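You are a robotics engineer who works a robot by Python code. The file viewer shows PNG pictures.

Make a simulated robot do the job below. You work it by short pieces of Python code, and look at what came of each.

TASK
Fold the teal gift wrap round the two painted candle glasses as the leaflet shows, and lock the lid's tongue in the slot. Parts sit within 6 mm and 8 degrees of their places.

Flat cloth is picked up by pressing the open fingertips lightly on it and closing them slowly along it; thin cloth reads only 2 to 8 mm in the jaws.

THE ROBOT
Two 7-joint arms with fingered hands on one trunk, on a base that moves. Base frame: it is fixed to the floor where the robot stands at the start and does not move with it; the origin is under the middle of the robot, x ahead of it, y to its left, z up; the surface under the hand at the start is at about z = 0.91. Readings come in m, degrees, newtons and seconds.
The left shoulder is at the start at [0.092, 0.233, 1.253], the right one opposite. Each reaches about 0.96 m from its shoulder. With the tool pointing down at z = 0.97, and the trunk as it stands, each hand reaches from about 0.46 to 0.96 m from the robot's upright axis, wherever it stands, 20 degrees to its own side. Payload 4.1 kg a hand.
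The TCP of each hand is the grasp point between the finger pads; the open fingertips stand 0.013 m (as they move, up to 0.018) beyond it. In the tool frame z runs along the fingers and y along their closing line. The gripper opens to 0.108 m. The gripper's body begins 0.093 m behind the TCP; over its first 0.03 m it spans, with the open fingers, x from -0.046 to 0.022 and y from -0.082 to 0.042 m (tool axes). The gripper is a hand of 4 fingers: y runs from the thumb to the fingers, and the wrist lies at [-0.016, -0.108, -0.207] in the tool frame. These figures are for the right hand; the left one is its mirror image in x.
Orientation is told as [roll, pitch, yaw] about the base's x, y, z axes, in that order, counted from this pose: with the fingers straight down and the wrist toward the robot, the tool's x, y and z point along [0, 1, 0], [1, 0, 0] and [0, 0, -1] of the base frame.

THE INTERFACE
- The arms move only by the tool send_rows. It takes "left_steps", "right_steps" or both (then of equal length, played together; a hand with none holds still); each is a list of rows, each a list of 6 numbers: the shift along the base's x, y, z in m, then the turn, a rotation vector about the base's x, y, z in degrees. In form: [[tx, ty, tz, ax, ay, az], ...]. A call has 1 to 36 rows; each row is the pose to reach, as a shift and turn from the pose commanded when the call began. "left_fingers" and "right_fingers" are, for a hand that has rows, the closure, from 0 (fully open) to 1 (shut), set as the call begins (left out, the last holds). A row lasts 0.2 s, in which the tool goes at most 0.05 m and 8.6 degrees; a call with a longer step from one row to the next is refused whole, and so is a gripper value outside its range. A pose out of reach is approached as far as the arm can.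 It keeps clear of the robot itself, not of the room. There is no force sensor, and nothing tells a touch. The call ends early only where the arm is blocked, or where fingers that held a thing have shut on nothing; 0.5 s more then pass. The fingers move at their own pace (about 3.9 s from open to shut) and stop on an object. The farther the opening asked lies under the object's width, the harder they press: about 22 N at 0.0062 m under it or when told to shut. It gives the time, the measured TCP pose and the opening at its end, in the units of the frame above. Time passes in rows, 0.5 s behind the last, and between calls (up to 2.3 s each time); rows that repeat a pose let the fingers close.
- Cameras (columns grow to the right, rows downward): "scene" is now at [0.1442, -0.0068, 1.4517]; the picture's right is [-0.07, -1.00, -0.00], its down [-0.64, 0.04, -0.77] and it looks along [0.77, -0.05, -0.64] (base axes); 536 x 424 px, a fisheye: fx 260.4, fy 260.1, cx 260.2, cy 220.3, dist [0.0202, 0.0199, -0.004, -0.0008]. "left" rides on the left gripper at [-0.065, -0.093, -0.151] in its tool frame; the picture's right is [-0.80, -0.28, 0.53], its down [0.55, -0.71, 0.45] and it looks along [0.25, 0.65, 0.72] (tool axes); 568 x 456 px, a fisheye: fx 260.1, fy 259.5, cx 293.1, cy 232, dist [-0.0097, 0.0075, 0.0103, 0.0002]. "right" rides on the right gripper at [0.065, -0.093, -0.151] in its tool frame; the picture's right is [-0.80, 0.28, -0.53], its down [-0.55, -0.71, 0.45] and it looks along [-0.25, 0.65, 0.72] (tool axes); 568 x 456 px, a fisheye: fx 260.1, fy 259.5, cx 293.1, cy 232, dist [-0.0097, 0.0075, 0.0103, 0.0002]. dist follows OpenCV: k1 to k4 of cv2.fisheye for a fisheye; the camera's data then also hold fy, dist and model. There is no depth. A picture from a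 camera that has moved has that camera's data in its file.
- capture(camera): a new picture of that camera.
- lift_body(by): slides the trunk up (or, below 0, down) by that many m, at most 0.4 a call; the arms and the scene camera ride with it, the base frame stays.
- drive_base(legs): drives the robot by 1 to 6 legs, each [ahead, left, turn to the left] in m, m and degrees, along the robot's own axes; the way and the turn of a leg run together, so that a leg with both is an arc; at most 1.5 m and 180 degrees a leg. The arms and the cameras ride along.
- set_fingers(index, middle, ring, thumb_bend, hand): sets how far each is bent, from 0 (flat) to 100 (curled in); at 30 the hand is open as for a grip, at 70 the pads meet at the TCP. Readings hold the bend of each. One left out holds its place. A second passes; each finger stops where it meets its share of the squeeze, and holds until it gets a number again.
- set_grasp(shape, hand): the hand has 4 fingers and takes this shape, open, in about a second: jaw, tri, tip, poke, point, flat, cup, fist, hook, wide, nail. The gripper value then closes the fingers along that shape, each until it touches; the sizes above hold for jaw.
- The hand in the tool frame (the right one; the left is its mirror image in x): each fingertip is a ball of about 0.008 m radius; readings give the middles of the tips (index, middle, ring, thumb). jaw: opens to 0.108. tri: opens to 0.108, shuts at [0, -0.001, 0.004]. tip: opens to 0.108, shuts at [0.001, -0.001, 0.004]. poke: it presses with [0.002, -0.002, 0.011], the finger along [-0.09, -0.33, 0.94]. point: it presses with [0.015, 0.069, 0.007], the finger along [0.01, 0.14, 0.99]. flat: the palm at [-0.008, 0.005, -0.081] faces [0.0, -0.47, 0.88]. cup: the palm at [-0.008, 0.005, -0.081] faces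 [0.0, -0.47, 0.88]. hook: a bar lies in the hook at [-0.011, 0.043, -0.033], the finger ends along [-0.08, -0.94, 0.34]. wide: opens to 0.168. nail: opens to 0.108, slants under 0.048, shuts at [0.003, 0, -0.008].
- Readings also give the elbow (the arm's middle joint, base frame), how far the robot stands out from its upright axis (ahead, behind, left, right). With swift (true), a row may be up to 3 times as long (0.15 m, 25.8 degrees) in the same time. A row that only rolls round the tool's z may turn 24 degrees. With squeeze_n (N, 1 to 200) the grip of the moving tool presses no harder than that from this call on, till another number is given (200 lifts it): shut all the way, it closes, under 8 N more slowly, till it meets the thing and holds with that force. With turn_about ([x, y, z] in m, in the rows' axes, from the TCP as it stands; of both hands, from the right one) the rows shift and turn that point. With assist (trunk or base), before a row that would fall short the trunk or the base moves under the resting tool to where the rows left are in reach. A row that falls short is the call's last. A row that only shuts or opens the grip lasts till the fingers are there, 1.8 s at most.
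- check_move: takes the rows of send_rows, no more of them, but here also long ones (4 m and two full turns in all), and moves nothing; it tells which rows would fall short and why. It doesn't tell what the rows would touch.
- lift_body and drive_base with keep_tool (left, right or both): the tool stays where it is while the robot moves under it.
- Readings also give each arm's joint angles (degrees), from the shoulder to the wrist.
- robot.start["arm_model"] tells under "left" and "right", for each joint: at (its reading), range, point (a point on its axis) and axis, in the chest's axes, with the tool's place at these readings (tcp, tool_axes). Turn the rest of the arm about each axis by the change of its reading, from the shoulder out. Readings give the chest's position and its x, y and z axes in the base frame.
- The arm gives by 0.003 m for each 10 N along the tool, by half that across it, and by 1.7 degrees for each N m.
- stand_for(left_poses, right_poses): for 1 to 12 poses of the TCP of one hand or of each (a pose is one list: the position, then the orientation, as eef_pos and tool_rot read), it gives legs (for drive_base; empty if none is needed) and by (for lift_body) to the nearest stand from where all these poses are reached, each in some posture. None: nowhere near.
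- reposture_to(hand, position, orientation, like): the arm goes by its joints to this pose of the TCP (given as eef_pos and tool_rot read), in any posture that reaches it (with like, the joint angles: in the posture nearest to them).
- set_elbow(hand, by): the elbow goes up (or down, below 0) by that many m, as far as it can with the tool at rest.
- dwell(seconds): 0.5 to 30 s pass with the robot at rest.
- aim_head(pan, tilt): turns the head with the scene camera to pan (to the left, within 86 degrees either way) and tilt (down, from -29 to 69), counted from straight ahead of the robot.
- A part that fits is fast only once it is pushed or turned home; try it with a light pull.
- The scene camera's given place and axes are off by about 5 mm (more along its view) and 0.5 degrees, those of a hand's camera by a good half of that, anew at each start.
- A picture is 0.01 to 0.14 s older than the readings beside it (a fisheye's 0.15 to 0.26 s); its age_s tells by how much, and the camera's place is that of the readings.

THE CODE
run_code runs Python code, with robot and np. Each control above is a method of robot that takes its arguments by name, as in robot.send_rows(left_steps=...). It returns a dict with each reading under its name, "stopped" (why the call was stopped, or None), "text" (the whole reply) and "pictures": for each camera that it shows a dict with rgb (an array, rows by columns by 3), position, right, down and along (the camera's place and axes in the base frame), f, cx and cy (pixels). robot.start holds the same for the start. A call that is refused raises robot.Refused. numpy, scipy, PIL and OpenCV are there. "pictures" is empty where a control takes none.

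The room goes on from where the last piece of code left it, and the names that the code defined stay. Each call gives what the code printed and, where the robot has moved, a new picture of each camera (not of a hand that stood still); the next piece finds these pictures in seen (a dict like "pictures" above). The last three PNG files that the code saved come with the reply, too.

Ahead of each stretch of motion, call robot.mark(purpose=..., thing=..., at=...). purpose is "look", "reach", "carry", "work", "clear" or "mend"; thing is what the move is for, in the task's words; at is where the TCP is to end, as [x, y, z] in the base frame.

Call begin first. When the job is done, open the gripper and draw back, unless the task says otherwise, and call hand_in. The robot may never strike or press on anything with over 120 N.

Request:
begin()

```text
The code runs in /workdir/runs/start0.
time_s: 0.0
left_eef_pos: [0.6689, 0.088, 1.1603]
left_tool_rot: [0.0, 0.0, -0.1]
left_width: 0.1076
left_shape: jaw
left_bend: [30.0, 30.0, 30.0, 30.0]
left_fingertips: [[-0.0079, 0.0607, 0.0041], [0.0109, 0.062, 0.0038], [0.028, 0.0627, -0.0001], [0.0071, -0.0609, 0.0021]]
left_joint angles: [88.0, 49.9, -58.4, 93.0, -114.1, 87.1, -120.4]
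left_elbow: [0.429, 0.4041, 1.3112]
right_eef_pos: [0.5524, -0.2856, 1.1261]
right_tool_rot: [0.0, 0.1, 0.0]
right_width: 0.108
right_shape: jaw
right_bend: [30.0, 30.0, 30.0, 30.0]
right_fingertips: [[0.0097, 0.06, 0.0037], [-0.0102, 0.0623, 0.0031], [-0.028, 0.0625, -0.0001], [-0.0065, -0.0611, 0.0019]]
right_joint angles: [40.9, 51.4, -11.3, 137.8, 54.3, -115.3, 56.0]
right_elbow: [0.3168, -0.5048, 1.0873]
trunk travel left (down, up): [-0.74, 0.2]
robot x, y, heading: [-0.0035, -0.0004, -0.0]
stands out: [0.75, 0.289, 0.482, 0.585]
chest position: [0.0054, -0.002, 1.2328]
chest axes: [[1.0, 0.0, -0.0043], [0.0, 1.0, 0.0006], [0.0043, -0.0006, 1.0]]
head pan, tilt: [-3.9, 39.4]
at 0 s; pictures: scene, right, left
```

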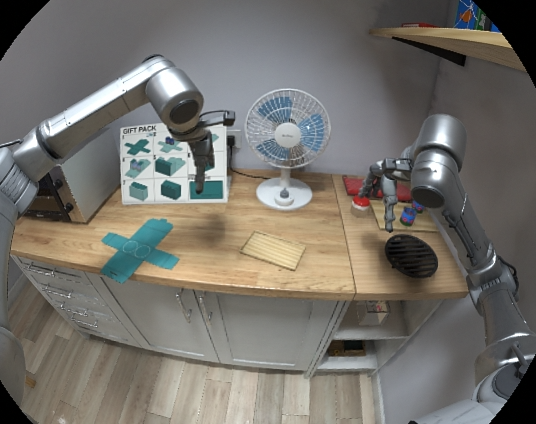

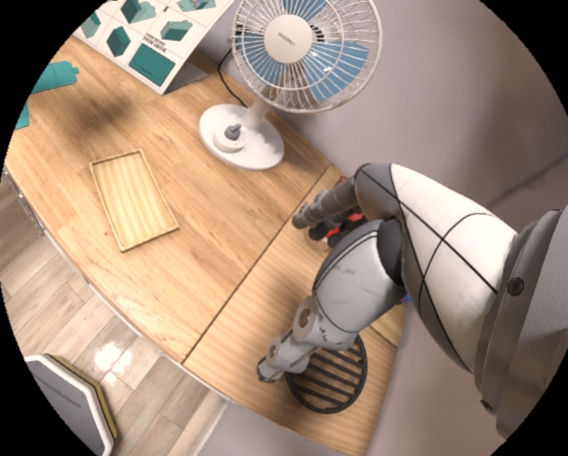

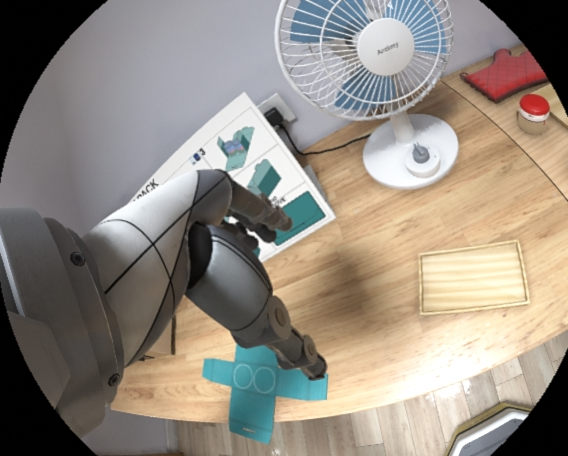

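```python
from PIL import Image
import cv2, json
print(robot.start.keys())
print({k:v for k,v in robot.start.items() if k not in('pictures','text')})
p=robot.start['pictures']['scene']
print({k:v for k,v in p.items() if k!='rgb'})
def crop(p,box,s,name):
    im=Image.fromarray(p['rgb'] if isinstance(p,dict) else p).crop(box)
    im=im.resize((int(im.width*s),int(im.height*s)),Image.LANCZOS); im.save(name)
crop(p,(105,110,245,215),7,'a.png')
crop(p,(85,205,205,295),8,'b.png')
crop(p,(330,150,470,290),6,'c.png')
```

```text
dict_keys(['stopped', 'text', 'time_s', 'left_eef_pos', 'left_tool_rot', 'left_width', 'left_shape', 'left_bend', 'left_fingertips', 'left_joint angles', 'left_elbow', 'right_eef_pos', 'right_tool_rot', 'right_width', 'right_shape', 'right_bend', 'right_fingertips', 'right_joint angles', 'right_elbow', 'trunk travel left (down, up)', 'robot x, y, heading', 'stands out', 'chest position', 'chest axes', 'head pan, tilt', 'pictures', 'arm_model'])
{'stopped': None, 'time_s': 0.0, 'left_eef_pos': [0.6689, 0.088, 1.1603], 'left_tool_rot': [0.0, 0.0, -0.1], 'left_width': 0.1076, 'left_shape': 'jaw', 'left_bend': [30.0, 30.0, 30.0, 30.0], 'left_fingertips': [[-0.0079, 0.0607, 0.0041], [0.0109, 0.062, 0.0038], [0.028, 0.0627, -0.0001], [0.0071, -0.0609, 0.0021]], 'left_joint angles': [88.0, 49.9, -58.4, 93.0, -114.1, 87.1, -120.4], 'left_elbow': [0.429, 0.4041, 1.3112], 'right_eef_pos': [0.5524, -0.2856, 1.1261], 'right_tool_rot': [0.0, 0.1, 0.0], 'right_width': 0.108, 'right_shape': 'jaw', 'right_bend': [30.0, 30.0, 30.0, 30.0], 'right_fingertips': [[0.0097, 0.06, 0.0037], [-0.0102, 0.0623, 0.0031], [-0.028, 0.0625, -0.0001], [-0.0065, -0.0611, 0.0019]], 'right_joint angles': [40.9, 51.4, -11.3, 137.8, 54.3, -115.3, 56.0], 'right_elbow': [0.3168, -0.5048, 1.0873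], 'trunk travel left (down, up)': [-0.74, 0.2], 'robot x, y, heading': [-0.0035, -0.0004, -0.0], 'stands out': [0.75, 0.289, 0.482, 0.585], 'chest position': [0.0054, -0.002, 1.2328], 'chest axes': [[1.0, 0.0, -0.0043], [0.0, 1.0, 0.0006], [0.0043, -0.0006, 1.0]], 'head pan, tilt': [-3.9, 39.4], 'arm_model': {'left': {'at': [88.0, 49.88, -58.4, 92.99, -114.06, 87.13, -120.44], 'range': [[-66.0, 170.0], [-23.0, 147.0], [-147.0, 147.0], [2.0, 144.0], [-164.0, 164.0], [-115.0, 115.0], [-172.0, 172.0]], 'point': [[0.0647, 0.1664, 0.0005], [0.0863, 0.2338, 0.0206], [0.1829, 0.2941, 0.0361], [0.4232, 0.4084, 0.0809], [0.4961, 0.3326, 0.114], [0.5486, 0.1063, 0.14], [0.582, 0.1063, 0.0964]], 'axis': [[0.0013, -0.9555, -0.2949], [0.0307, -0.2947, 0.9551], [-0.8405, -0.5247, -0.1349], [0.2572, -0.1674, -0.9517], [-0.4324, 0.8609, -0.2683], [0.6843, 0.507, 0.5241], [-0.6081, 0.0002, 0.7938]], 'slides': [False, False, False, False, False, False, False], 'tcp': [0.6584, 0.0901, -0.0661], 'tool_axes': [[-0.0002, 1.0, -0.0004], [1.0, 0.0002, 0.0079], [0.0079, -0.0004, -1.0]]}, 'right': {'at': [40.87, 51.36, -11.29, 137.83, 54.26, -115.32, 56.0], 'range': [[-66.0, 170.0], [-23.0, 147.0], [-147.0, 147.0], [2.0, 144.0], [-164.0, 164.0], [-115.0, 115.0], [-172.0, 172.0]], 'point': [[0.0647, -0.1649, 0.0007], [0.0789, -0.2369, 0.0059], [0.1413, -0.3198, -0.0434], [0.3125, -0.5031, -0.143], [0.358, -0.4317, -0.0723], [0.4328, -0.2999, 0.1056], [0.4662, -0.2999, 0.0619]], 'axis': [[-0.0013, -0.9552, 0.2961], [-0.7535, -0.1938, -0.6283], [0.5433, -0.7217, -0.429], [-0.2156, -0.6137, 0.7595], [0.1421, 0.7498, 0.6462], [0.6582, -0.5592, 0.504], [0.6075, -0.0008, -0.7943]], 'slides': [False, False, False, False, False, False, False], 'tcp': [0.5425, -0.2838, -0.1006], 'tool_axes': [[0.0005, 1.0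, -0.0006], [1.0, -0.0005, 0.0071], [0.0071, -0.0006, -1.0]]}}}
{'position': array([ 0.1442, -0.0068,  1.4517]), 'right': array([-6.760e-02, -9.977e-01, -3.000e-04]), 'down': array([-0.636 ,  0.0433, -0.7705]), 'along': array([ 0.7687, -0.0519, -0.6375]), 'f': 260.4, 'cx': 260.2, 'cy': 220.3, 'fy': 260.1, 'dist': array([ 0.0202,  0.0199, -0.004 , -0.0008]), 'model': 'fisheye', 'age_s': 0.185}
at 0 s; pictures: a.png, b.png, c.png
```

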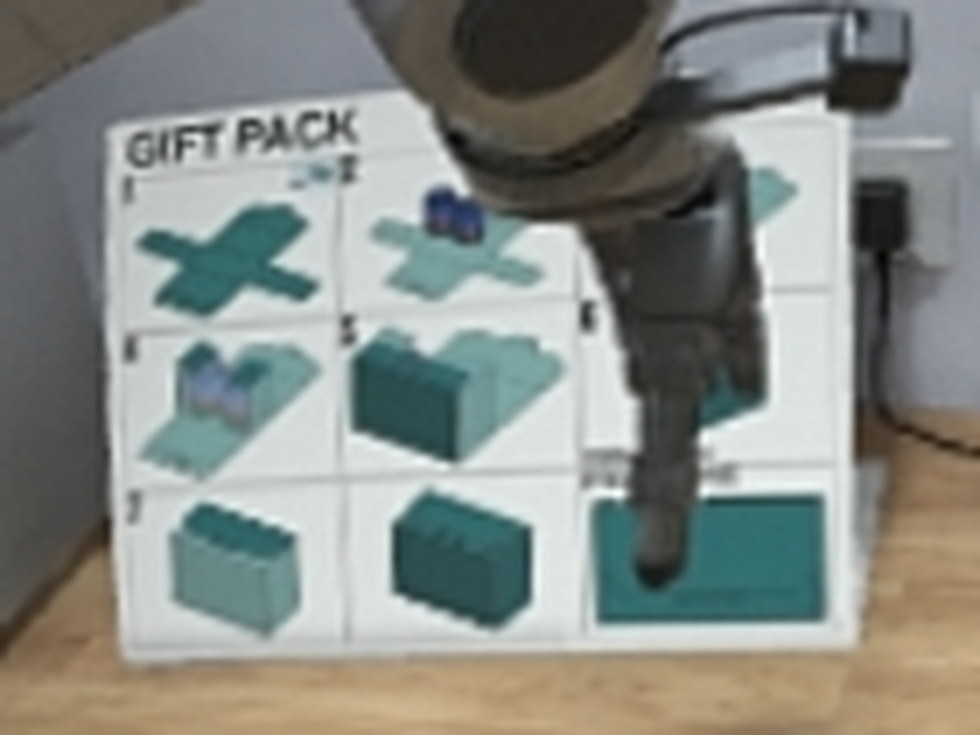

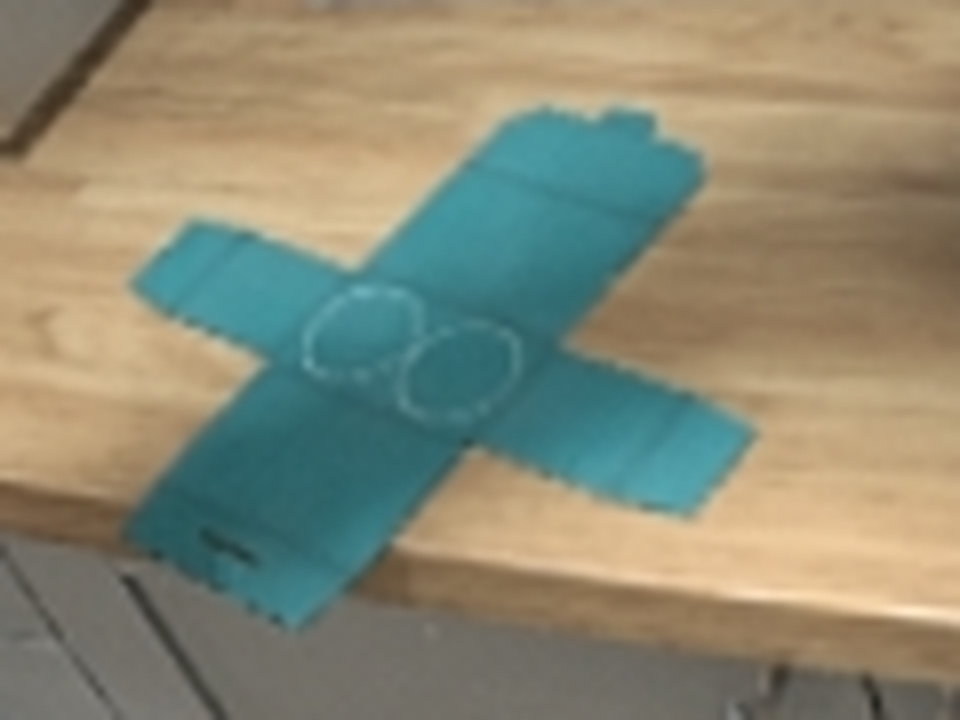

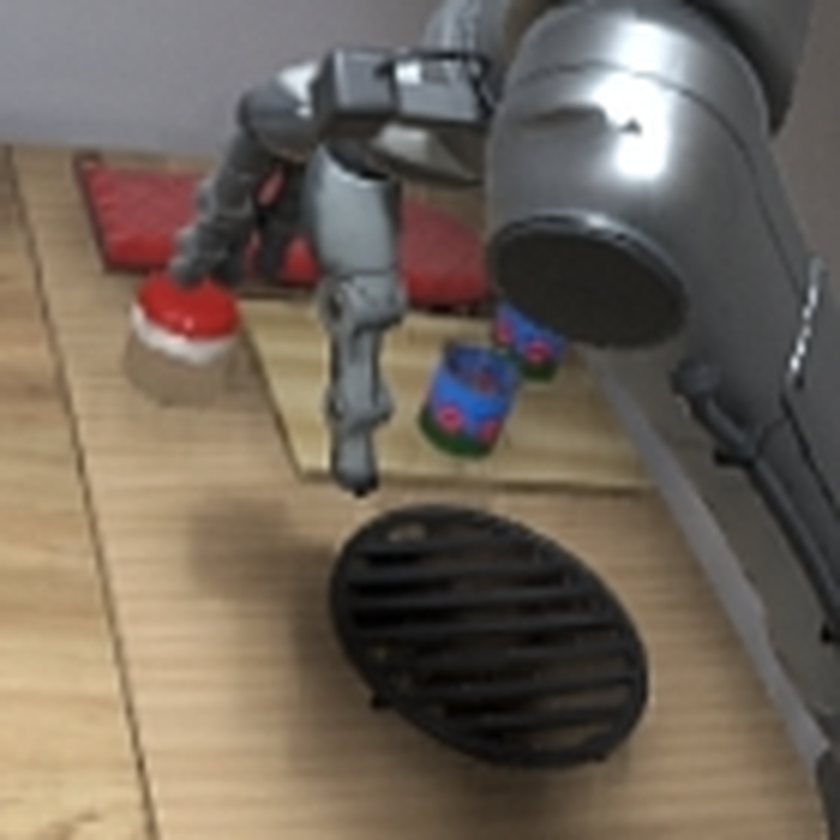

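```python
def ray(p,u,v):
    K=np.array([[p['f'],0,p['cx']],[0,p['fy'],p['cy']],[0,0,1.]])
    x=(u-p['cx'])/p['f']; y=(v-p['cy'])/p['fy']
    td=np.hypot(x,y); k=p['dist']; t=td
    for _ in range(20):
        t=td/(1+k[0]*t**2+k[1]*t**4+k[2]*t**6+k[3]*t**8)
    s=np.sin(t)/max(td,1e-9)
    d=x*s*np.array(p['right'])+y*s*np.array(p['down'])+np.cos(t)*np.array(p['along'])
    return d/np.linalg.norm(d)
def onz(p,u,v,z=0.91):
    d=ray(p,u,v); o=np.array(p['position']); return o+d*(z-o[2])/d[2]
def proj(p,P):
    P=np.asarray(P,float); D=P-np.array(p['position'])
    x=D@np.array(p['right']); y=D@np.array(p['down']); z=D@np.array(p['along'])
    r=np.hypot(x,y); t=np.arctan2(r,z); k=p['dist']
    td=t*(1+k[0]*t**2+k[1]*t**4+k[2]*t**6+k[3]*t**8); s=td/np.maximum(r,1e-9)
    return np.stack([p['cx']+p['f']*x*s,p['cy']+p['fy']*y*s],-1)
def ortho(p,o,a,b,W,H,res,name=None):
    # picture of plane: o + a*col*res + b*row*res
    cc,rr=np.meshgrid(np.arange(W),np.arange(H))
    P=np.array(o)+cc[...,None]*res*np.array(a)+rr[...,None]*res*np.array(b)
    uv=proj(p,P).astype(np.float32)
    im=cv2.remap(p['rgb'],uv[...,0],uv[...,1],cv2.INTER_CUBIC)
    if name: Image.fromarray(im).save(name)
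    return im
def top(p,x0,x1,y0,y1,z=0.91,res=0.0005,name=None,grid=0.05):
    im=ortho(p,[x1,y1,z],[0,-1,0],[-1,0,0],int((y1-y0)/res),int((x1-x0)/res),res).copy()
    if grid:
        for x in np.arange(np.ceil(x0/grid)*grid,x1,grid):
            r=int((x1-x)/res); cv2.line(im,(0,r),(10,r),(255,0,0),1); cv2.putText(im,'%.2f'%x,(12,r+4),0,0.4,(255,0,0),1)
            for y in np.arange(np.ceil(y0/grid)*grid,y1,grid):
                c=int((y1-y)/res); cv2.circle(im,(c,r),1,(255,0,0),-1)
        for y in np.arange(np.ceil(y0/grid)*grid,y1,grid):
            c=int((y1-y)/res); cv2.putText(im,'%.2f'%y,(c-14,12),0,0.4,(255,0,0),1)
    if name: Image.fromarray(im).save(name)
    return im
S0=robot.start['pictures']
np.set_printoptions(precision=4,suppress=True)
top(S0['scene'],0.3,1.3,-0.8,0.9,res=0.0015,name='a.png',grid=0.1)
top(S0['left'],0.35,0.85,0.05,0.55,name='b.png')
crop(S0['left'],(130,80,350,280),4.5,'c.png')
```

```text
at 0 s; pictures: a.png, b.png, c.png
```

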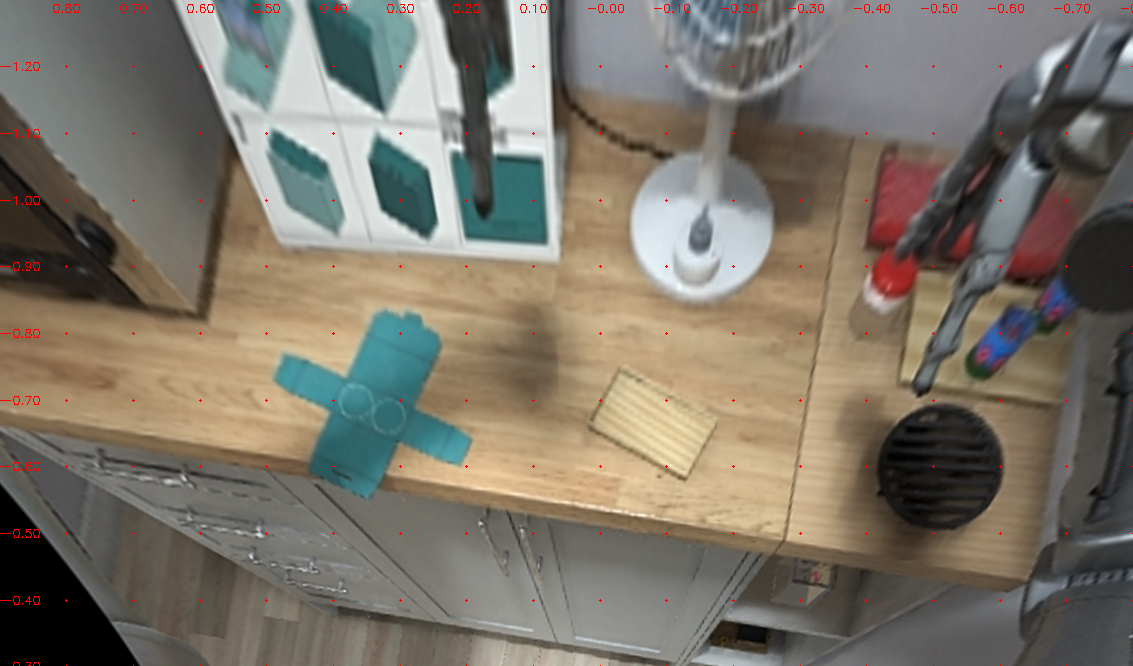

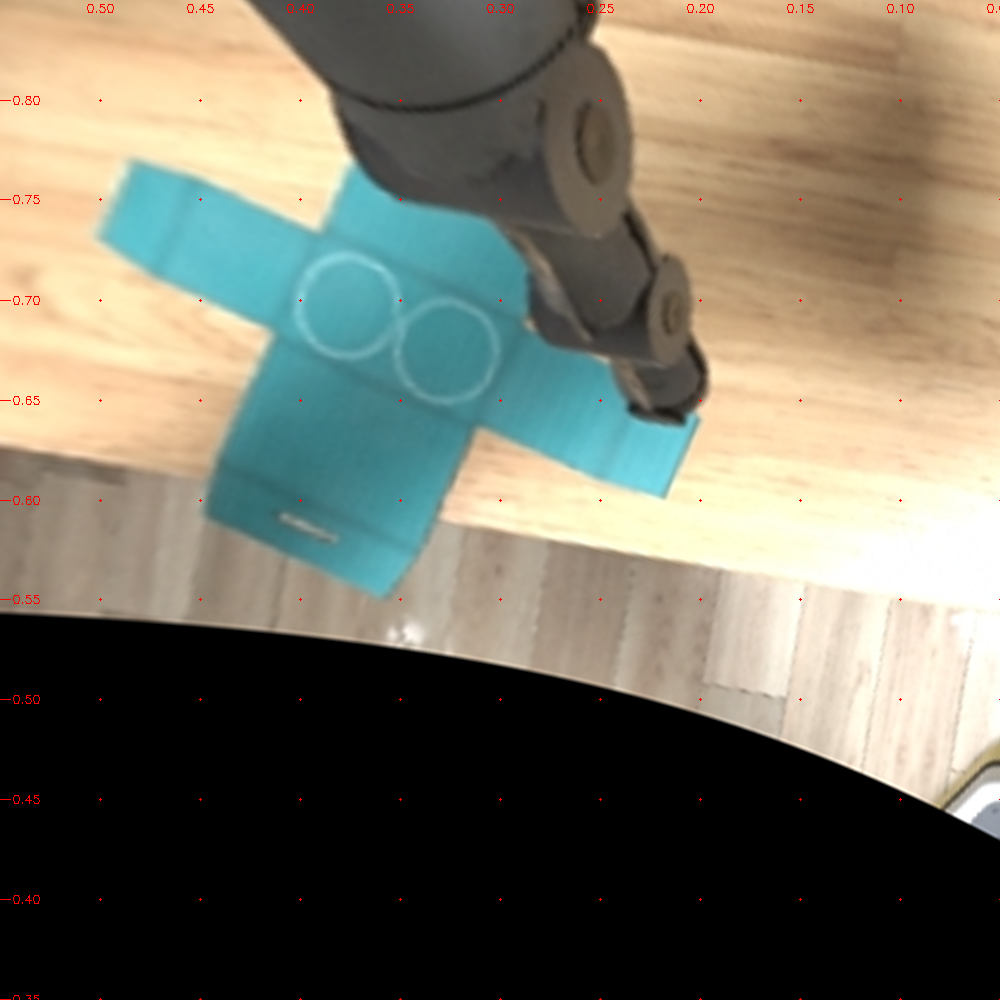

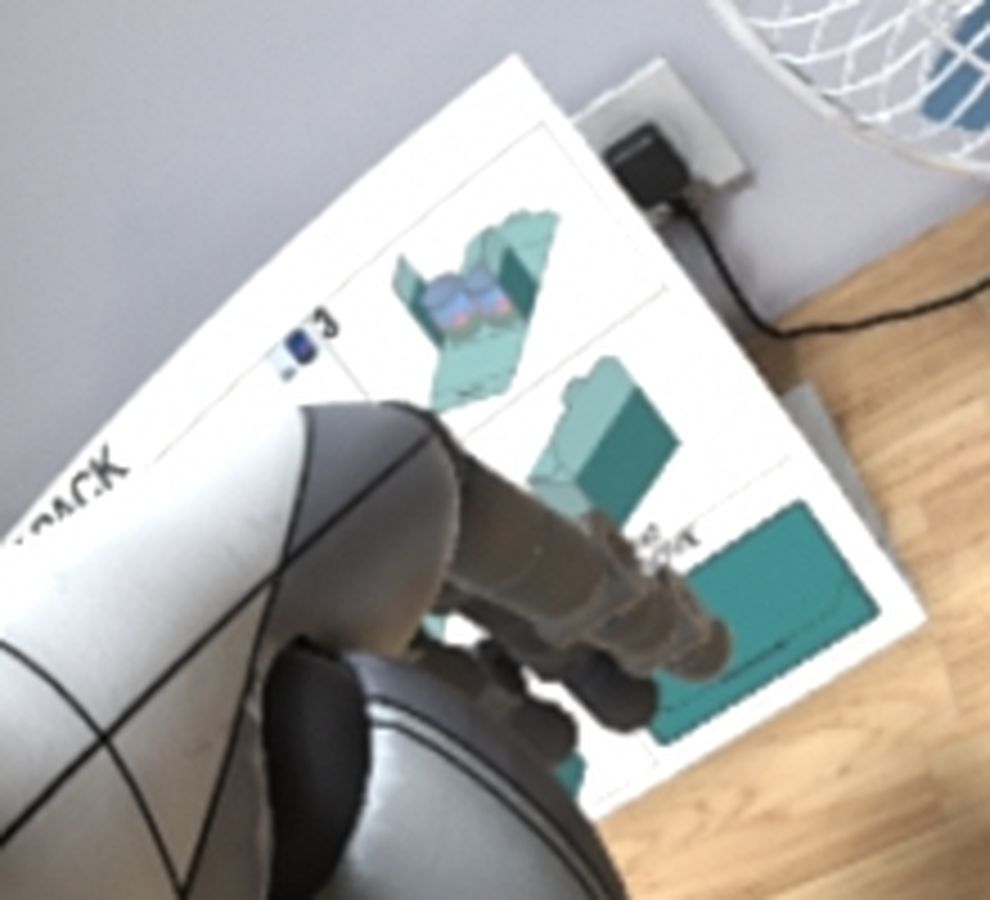

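```python
def cropg(p,box,s,name,step=10,pts=None):
    im=Image.fromarray(p['rgb']).crop(box)
    im=np.array(im.resize((int(im.width*s),int(im.height*s)),Image.BICUBIC))
    for u in range((box[0]//step+1)*step,box[2],step):
        c=int((u-box[0]+0.5)*s); cv2.line(im,(c,0),(c,8),(255,0,0),1); cv2.putText(im,str(u),(c-12,20),0,0.38,(255,0,0),1)
        for v in range((box[1]//step+1)*step,box[3],step):
            r=int((v-box[1]+0.5)*s); cv2.circle(im,(c,r),1,(255,0,0),-1)
    for v in range((box[1]//step+1)*step,box[3],step):
        r=int((v-box[1]+0.5)*s); cv2.line(im,(0,r),(8,r),(255,0,0),1); cv2.putText(im,str(v),(10,r+4),0,0.38,(255,0,0),1)
    if pts is not None:
        for poly in pts:
            uv=proj(p,np.array(poly)).reshape(-1,2); q=((uv-np.array(box[:2])+0.5)*s).round().astype(np.int32)
            if len(q)==1: cv2.circle(im,tuple(int(a) for a in q[0]),3,(255,255,0),1)
            else: cv2.polylines(im,[q],True,(255,255,0),1,cv2.LINE_AA)
    Image.fromarray(im).save(name)
cropg(S0['scene'],(95,210,190,290),11,'a.png')
cropg(S0['left'],(195,335,340,450),7.5,'b.png')
cropg(S0['right'],(0,0,240,140),5,'c.png',step=20)
```

```text
at 0 s; pictures: a.png, b.png, c.png
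```

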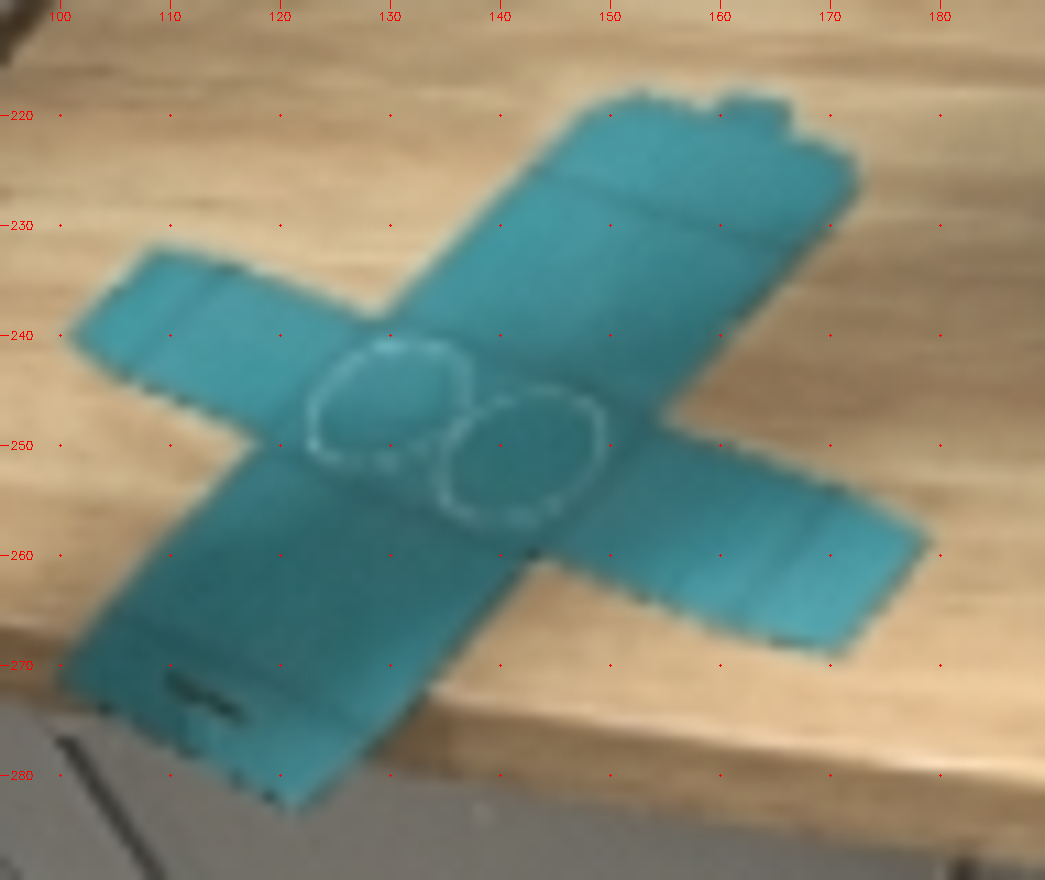

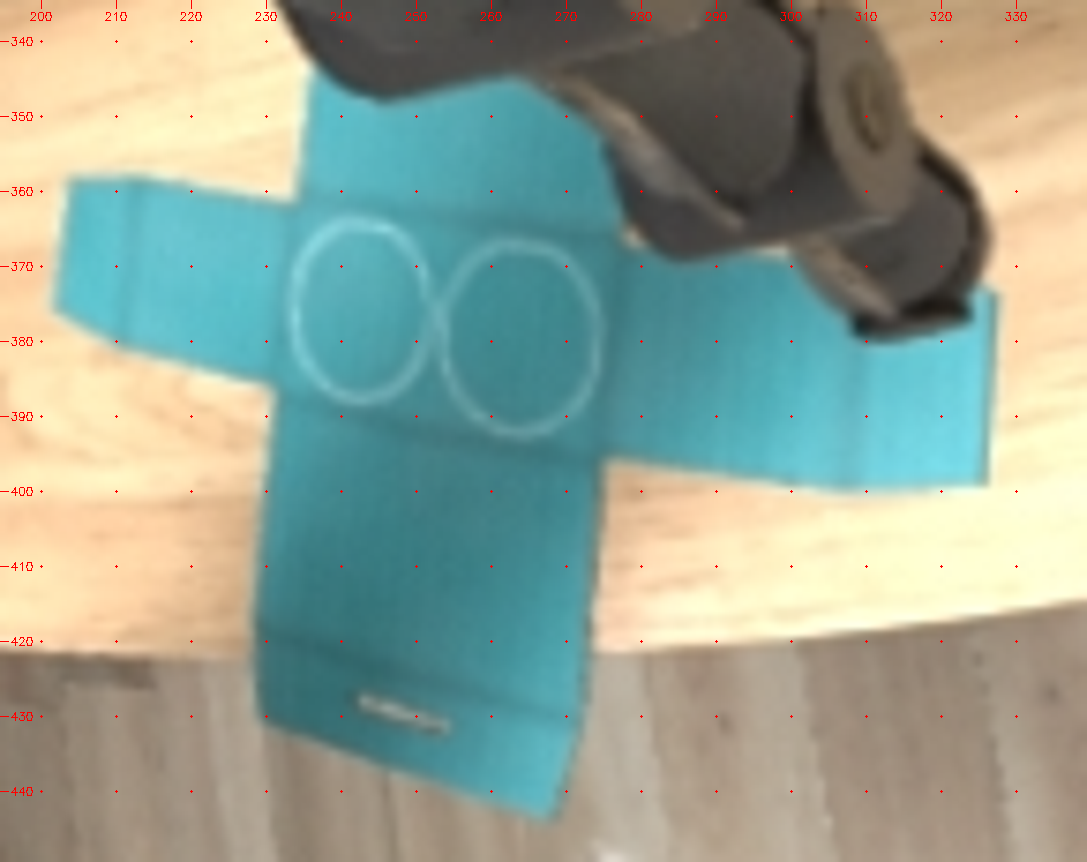

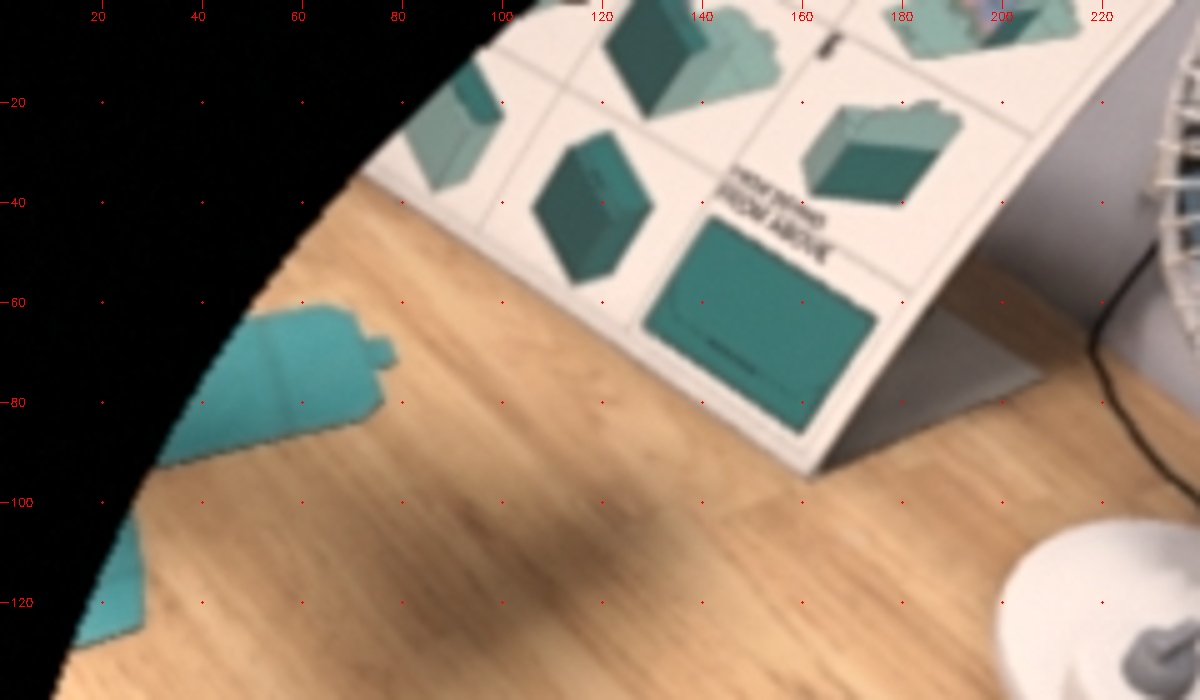

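```python
def tri(obs):
    A=np.zeros((3,3)); b=np.zeros(3); L=[]
    for p,u,v in obs:
        d=ray(p,u,v); o=np.array(p['position']); M=np.eye(3)-np.outer(d,d); A+=M; b+=M@o; L.append((M,o))
    X=np.linalg.solve(A,b); return X,[round(float(np.linalg.norm(M@(X-o))),4) for M,o in L]
s,l,r=S0['scene'],S0['left'],S0['right']
for n,a,b in [('base BL',(129,238.5),(234,361.7)),('base FL',(118,249.8),(231.3,386.3)),('base FR',(143.5,260.5),(275.3,395.6)),('Lflap b',(108.8,231.8),(203.6,358)),('Lflap f',(100.5,240.5),(201.4,375.7)),('Rflap b',(179.5,258.3),(327.5,373.5)),('Rflap f',(171,269.5),(326,399.3)),('front L',(99.5,271.5),(228.8,431)),('front R',(122,283.8),(268.3,444.3)),('slot',(113.2,273.2),(248.3,429.6)),('ringL',(130,246.2),(242.5,376)),('ringR',(142,251),(263.8,379.4))]:
    print(n,*tri([(s,*a),(l,*b)]))
print('Rflap b',tri([(s,179.5,258.3),(r,28.5,103)]), tri([(l,326,399.3),(r,28.5,125)]),tri([(l,327.5,373.5),(r,28.5,125)]))
print('lid cr',tri([(s,172.8,224.3),(r,76.5,79.5)]), 'tongue',tri([(s,166.3,219),(r,79.5,72)]))
cropg(S0['scene'],(230,220,320,280),11,'a.png')
cropg(S0['left'],(410,230,540,325),8,'b.png')
cropg(S0['right'],(80,140,190,260),8,'c.png')
```

```text
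base BL [0.7291 0.3798 0.917 ] [0.0032, 0.0032]
base FL [0.682  0.4054 0.9134] [0.0031, 0.0031]
base FR [0.6359 0.3042 0.9134] [0.0037, 0.0037]
Lflap b [0.7663 0.4716 0.9169] [0.0031, 0.0031]
Lflap f [0.7282 0.4919 0.9135] [0.004, 0.004]
Rflap b [0.6398 0.1935 0.915 ] [0.0039, 0.0039]
Rflap f [0.6001 0.2124 0.9133] [0.0039, 0.0039]
front L [0.5905 0.4372 0.9167] [0.0038, 0.0038]
front R [0.5496 0.3487 0.9142] [0.0045, 0.0045]
slot [0.5859 0.3878 0.9144] [0.0028, 0.0028]
ringL [0.6933 0.3649 0.9174] [0.0036, 0.0036]
ringR [0.6722 0.3176 0.9161] [0.0034, 0.0034]
Rflap b (array([0.632 , 0.1863, 0.9493]), [0.0194, 0.0194]) (array([0.6165, 0.1969, 0.9273]), [0.0207, 0.0207]) (array([0.6404, 0.2001, 0.9104]), [0.0007, 0.0007])
lid cr (array([0.7862, 0.236 , 0.9215]), [0.0024, 0.0024]) tongue (array([0.817 , 0.2656, 0.9175]), [0.0002, 0.0002])
at 0 s; pictures: a.png, b.png, c.png
```

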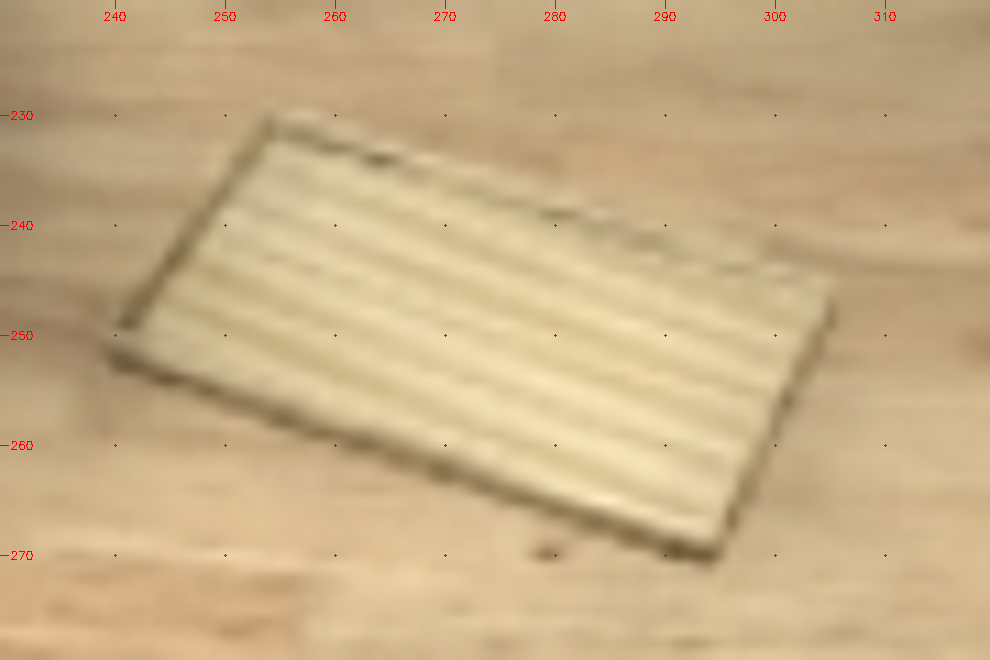

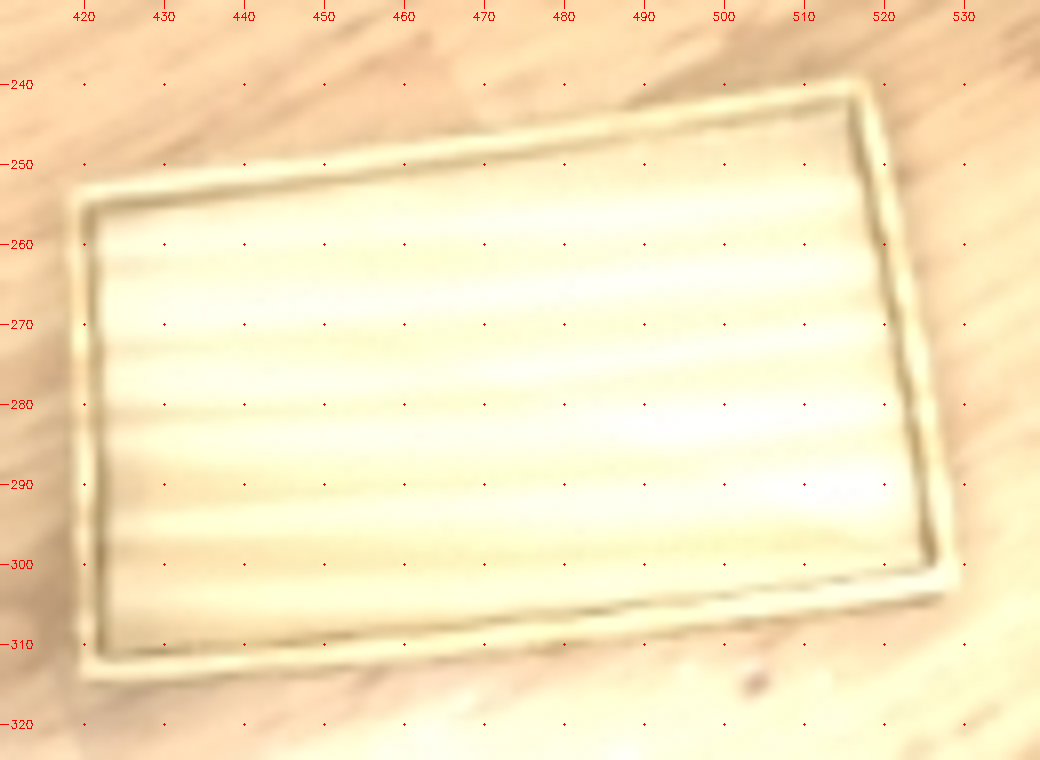

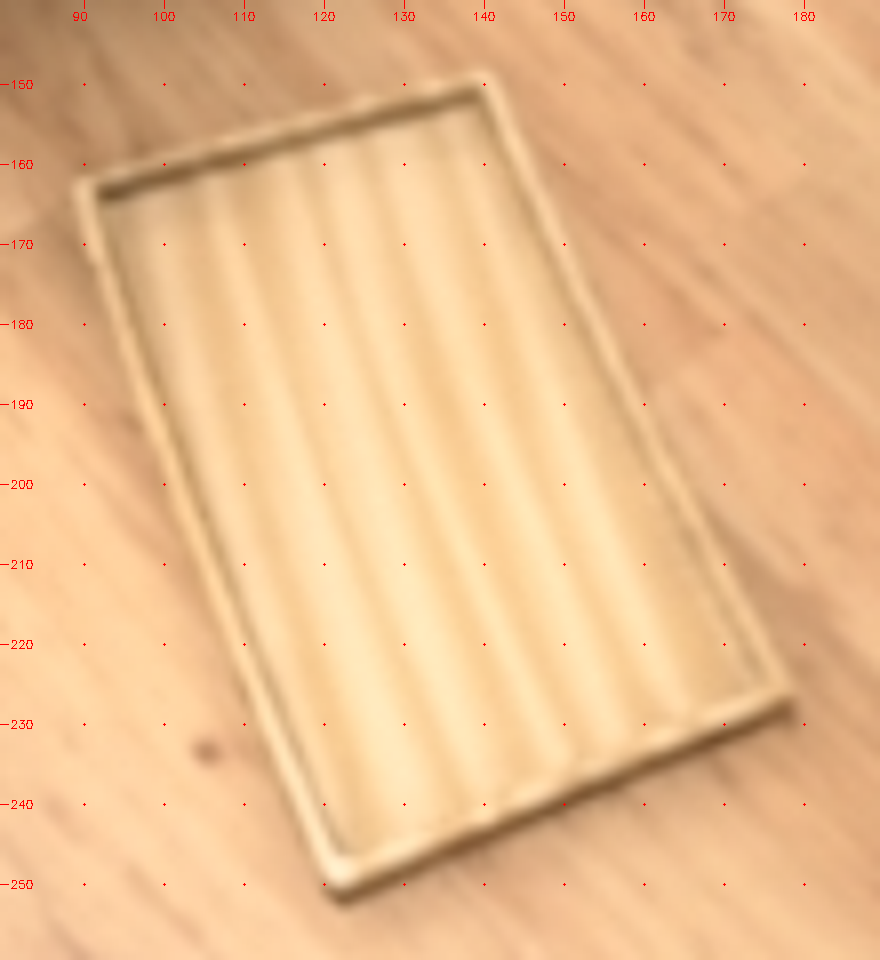

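```python
print('knot',tri([(s,279.2,269.7),(l,503.7,315),(r,105.3,233.4)]),tri([(l,503.7,315),(r,105.3,233.4)]))
top(r,0.2,1.2,-0.9,0.3,res=0.0012,name='a.png',grid=0.1)
cropg(s,(320,0,536,424),2.6,'b.png',step=20)
a=top(r,-0.1,0.7,-0.6,0.5,z=0.25,res=0.002,grid=0.1); b=top(l,-0.1,0.7,-0.6,0.5,z=0.25,res=0.002,grid=0.1)
c=top(s,-0.1,0.9,-0.8,0.3,z=0.0,res=0.002,grid=0.1);d=top(s,-0.1,0.9,-0.1,1.0,z=0.0,res=0.002,grid=0.1)
w=min(a.shape[1],c.shape[1],d.shape[1])
Image.fromarray(np.vstack([np.hstack([a[:,:w],b[:,:w]]),np.hstack([c[:,:w],d[:,:w]])])).save('c.png')
```

```text
knot (array([ 0.582 , -0.0829,  0.9127]), [0.0045, 0.0038, 0.0027]) (array([ 0.5826, -0.0804,  0.9062]), [0.0013, 0.0013])
at 0 s; pictures: a.png, b.png, c.png
```

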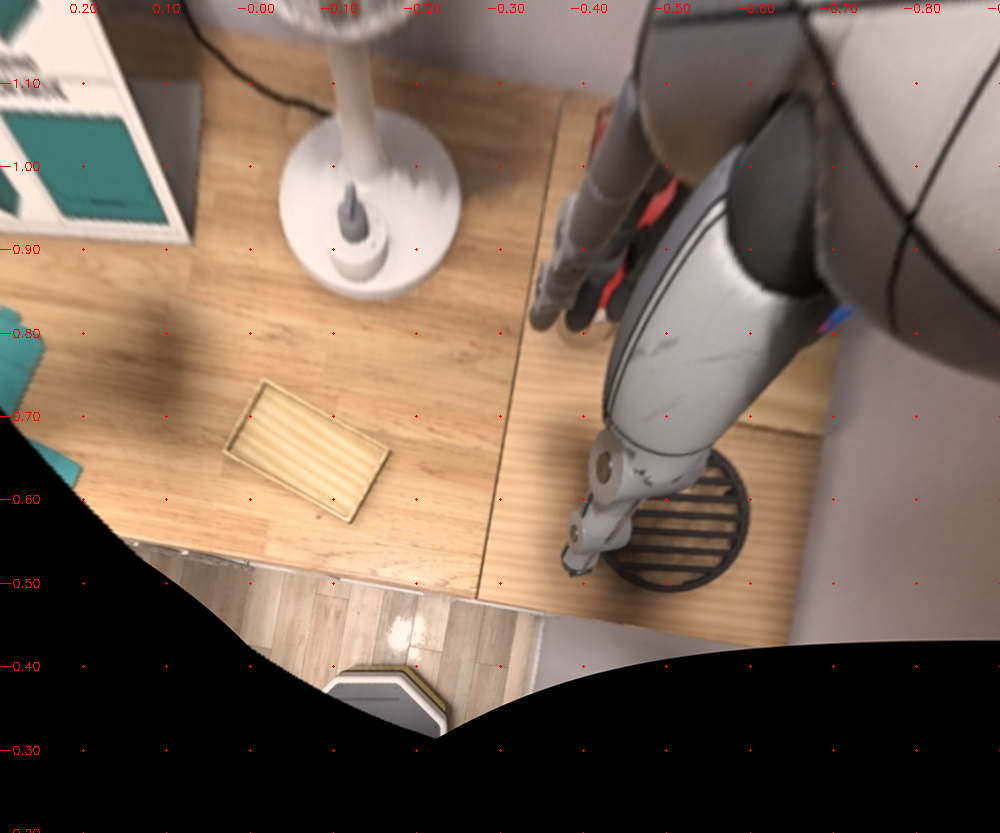

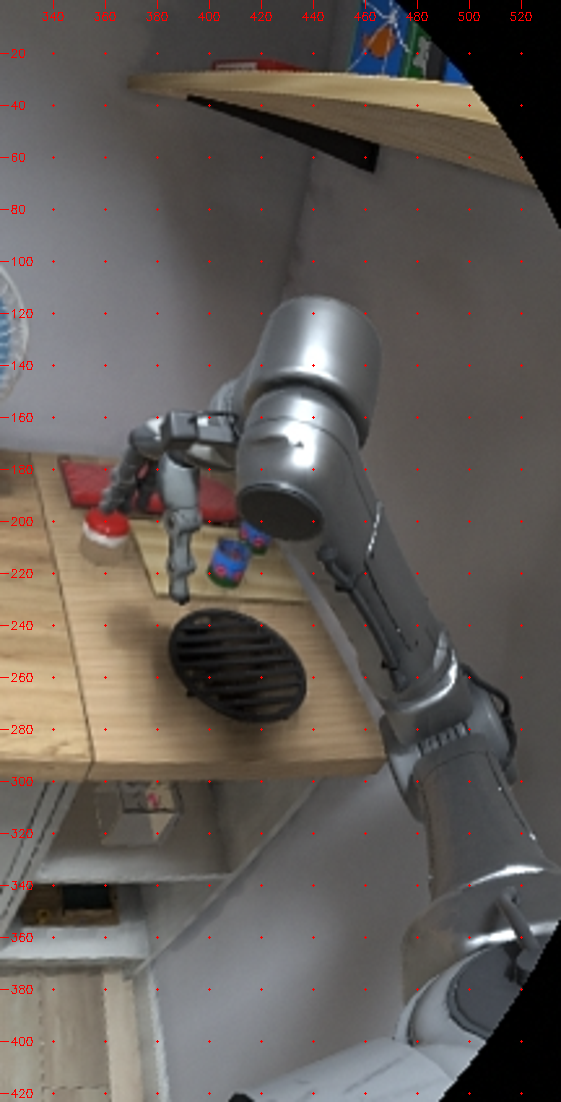

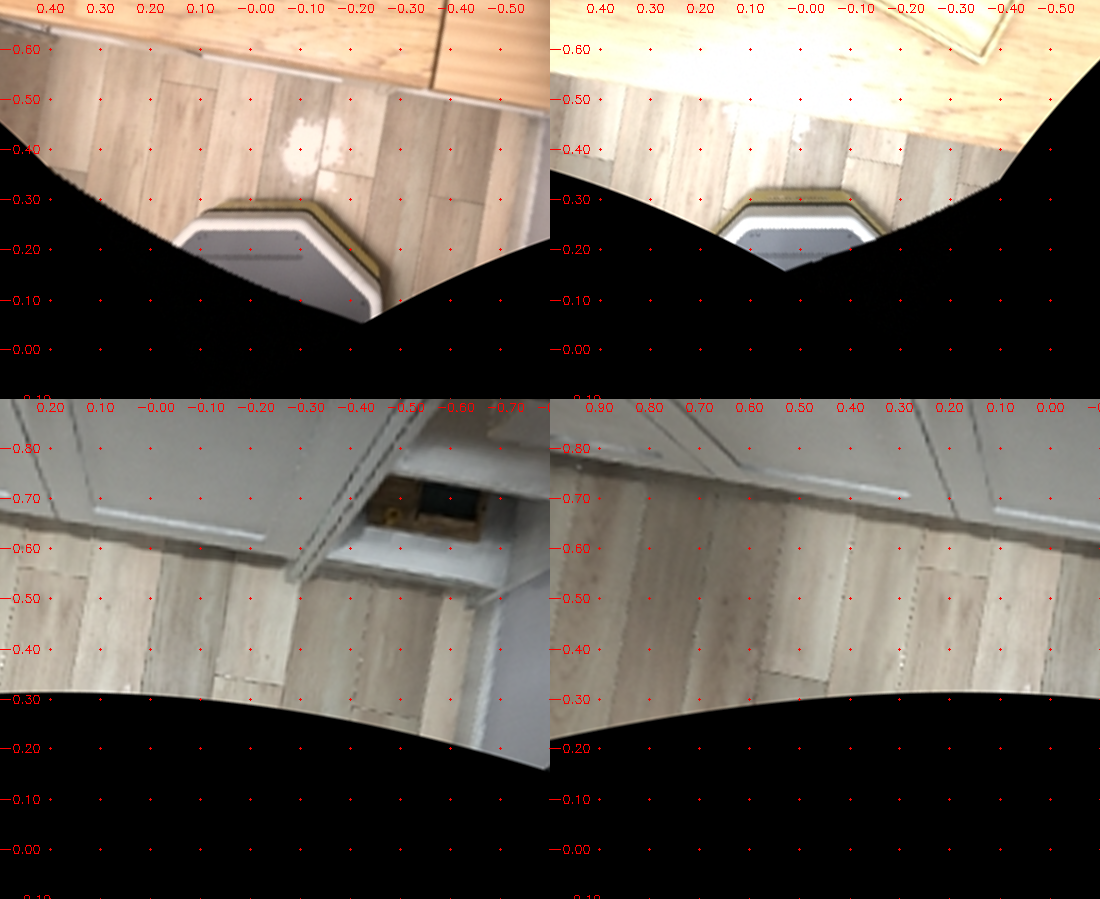

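```python
from scipy.spatial.transform import Rotation as Rot, Slerp
from scipy.optimize import least_squares
R0=np.array([[0,1,0],[1,0,0],[0,0,-1.]]).T
def Rrpy(rpy): return Rot.from_euler('xyz',rpy,degrees=True).as_matrix()@R0
def rpyR(R): return Rot.from_matrix(R@R0.T).as_euler('xyz',degrees=True)
def rv(v): return Rot.from_rotvec(np.radians(v)).as_matrix()
def Rz(a): return rv([0,0,a])
AM=robot.start['arm_model']
def rod(a,t):
    K=np.array([[0,-a[2],a[1]],[a[2],0,-a[0]],[-a[1],a[0],0]]); return np.eye(3)+np.sin(t)*K+(1-np.cos(t))*K@K
def fk(h,q,cp,cR):
    m=AM[h]; R=np.eye(3); t=np.zeros(3); pts=[]
    for i in range(7):
        p=np.array(m['point'][i]); a=np.array(m['axis'][i]); a/=np.linalg.norm(a)
        pts.append(R@p+t)
        Ri=rod(a,np.radians(q[i]-m['at'][i])); t=t+R@(p-Ri@p); R=R@Ri
    P=R@np.array(m['tcp'])+t; RT=R@np.array(m['tool_axes']).T
    return cp+cR@P,cR@RT,np.array([cp+cR@x for x in pts])
def chest(st): return np.array(st['chest position']),np.array(st['chest axes']).T
def ik(h,P,R,q0,cp,cR,w=0.0002):
    rg=np.array(AM[h]['range']); q0=np.clip(q0,rg[:,0]+1.01,rg[:,1]-1.01)
    def f(q):
        p,r,_=fk(h,q,cp,cR)
        return np.r_[(p-P)*10,Rot.from_matrix(r@R.T).as_rotvec()*2,(q-q0)*w]
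    o=least_squares(f,q0,bounds=(rg[:,0]+1,rg[:,1]-1),x_scale=50,max_nfev=60)
    return o.x,np.linalg.norm(o.fun[:6])
ST=robot.start
for h in('left','right'): print(fk(h,ST[h+'_joint angles'],*chest(ST)))
cropg(s,(360,180,450,245),11,'a.png')
G=[[0.745,-0.56,0.97,0,0,-25],[0.80,-0.65,0.97,0,0,-25]]
W=[[0.695,0.372,0.955,0,0,20],[0.673,0.323,0.955,0,0,-5]]
print(robot.stand_for(right_poses=G)); print(robot.stand_for(right_poses=G+W))
```

```text
(array([0.6637, 0.0883, 1.164 ]), array([[-0.0008,  1.    ,  0.0046],
       [ 1.    ,  0.0008, -0.0002],
       [-0.0002,  0.0046, -1.    ]]), array([[0.0701, 0.1644, 1.2331],
       [0.0918, 0.2318, 1.2532],
       [0.1884, 0.2921, 1.2683],
       [0.4289, 0.4065, 1.3122],
       [0.5019, 0.3307, 1.3449],
       [0.5546, 0.1043, 1.3705],
       [0.5879, 0.1044, 1.3268]]))
(array([ 0.5476, -0.2858,  1.1299]), array([[ 0.0005,  1.    ,  0.0027],
       [ 1.    , -0.0005, -0.0002],
       [-0.0002,  0.0027, -1.    ]]), array([[ 0.0701, -0.1669,  1.2331],
       [ 0.0843, -0.2389,  1.2382],
       [ 0.1465, -0.3218,  1.1887],
       [ 0.3173, -0.5052,  1.0884],
       [ 0.3631, -0.4338,  1.159 ],
       [ 0.4388, -0.302 ,  1.3365],
       [ 0.472 , -0.302 ,  1.2927]]))
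{'stopped': None, 'text': 'legs: [[0.15, -0.075, 0.0]]\nby: 0.0', 'legs': [[0.15, -0.075, 0.0]], 'by': 0.0, 'pictures': {}}
{'stopped': None, 'text': 'legs: [[0.225, 0.075, 0.0]]\nby: 0.0', 'legs': [[0.225, 0.075, 0.0]], 'by': 0.0, 'pictures': {}}
at 0 s; pictures: scene, a.png
```

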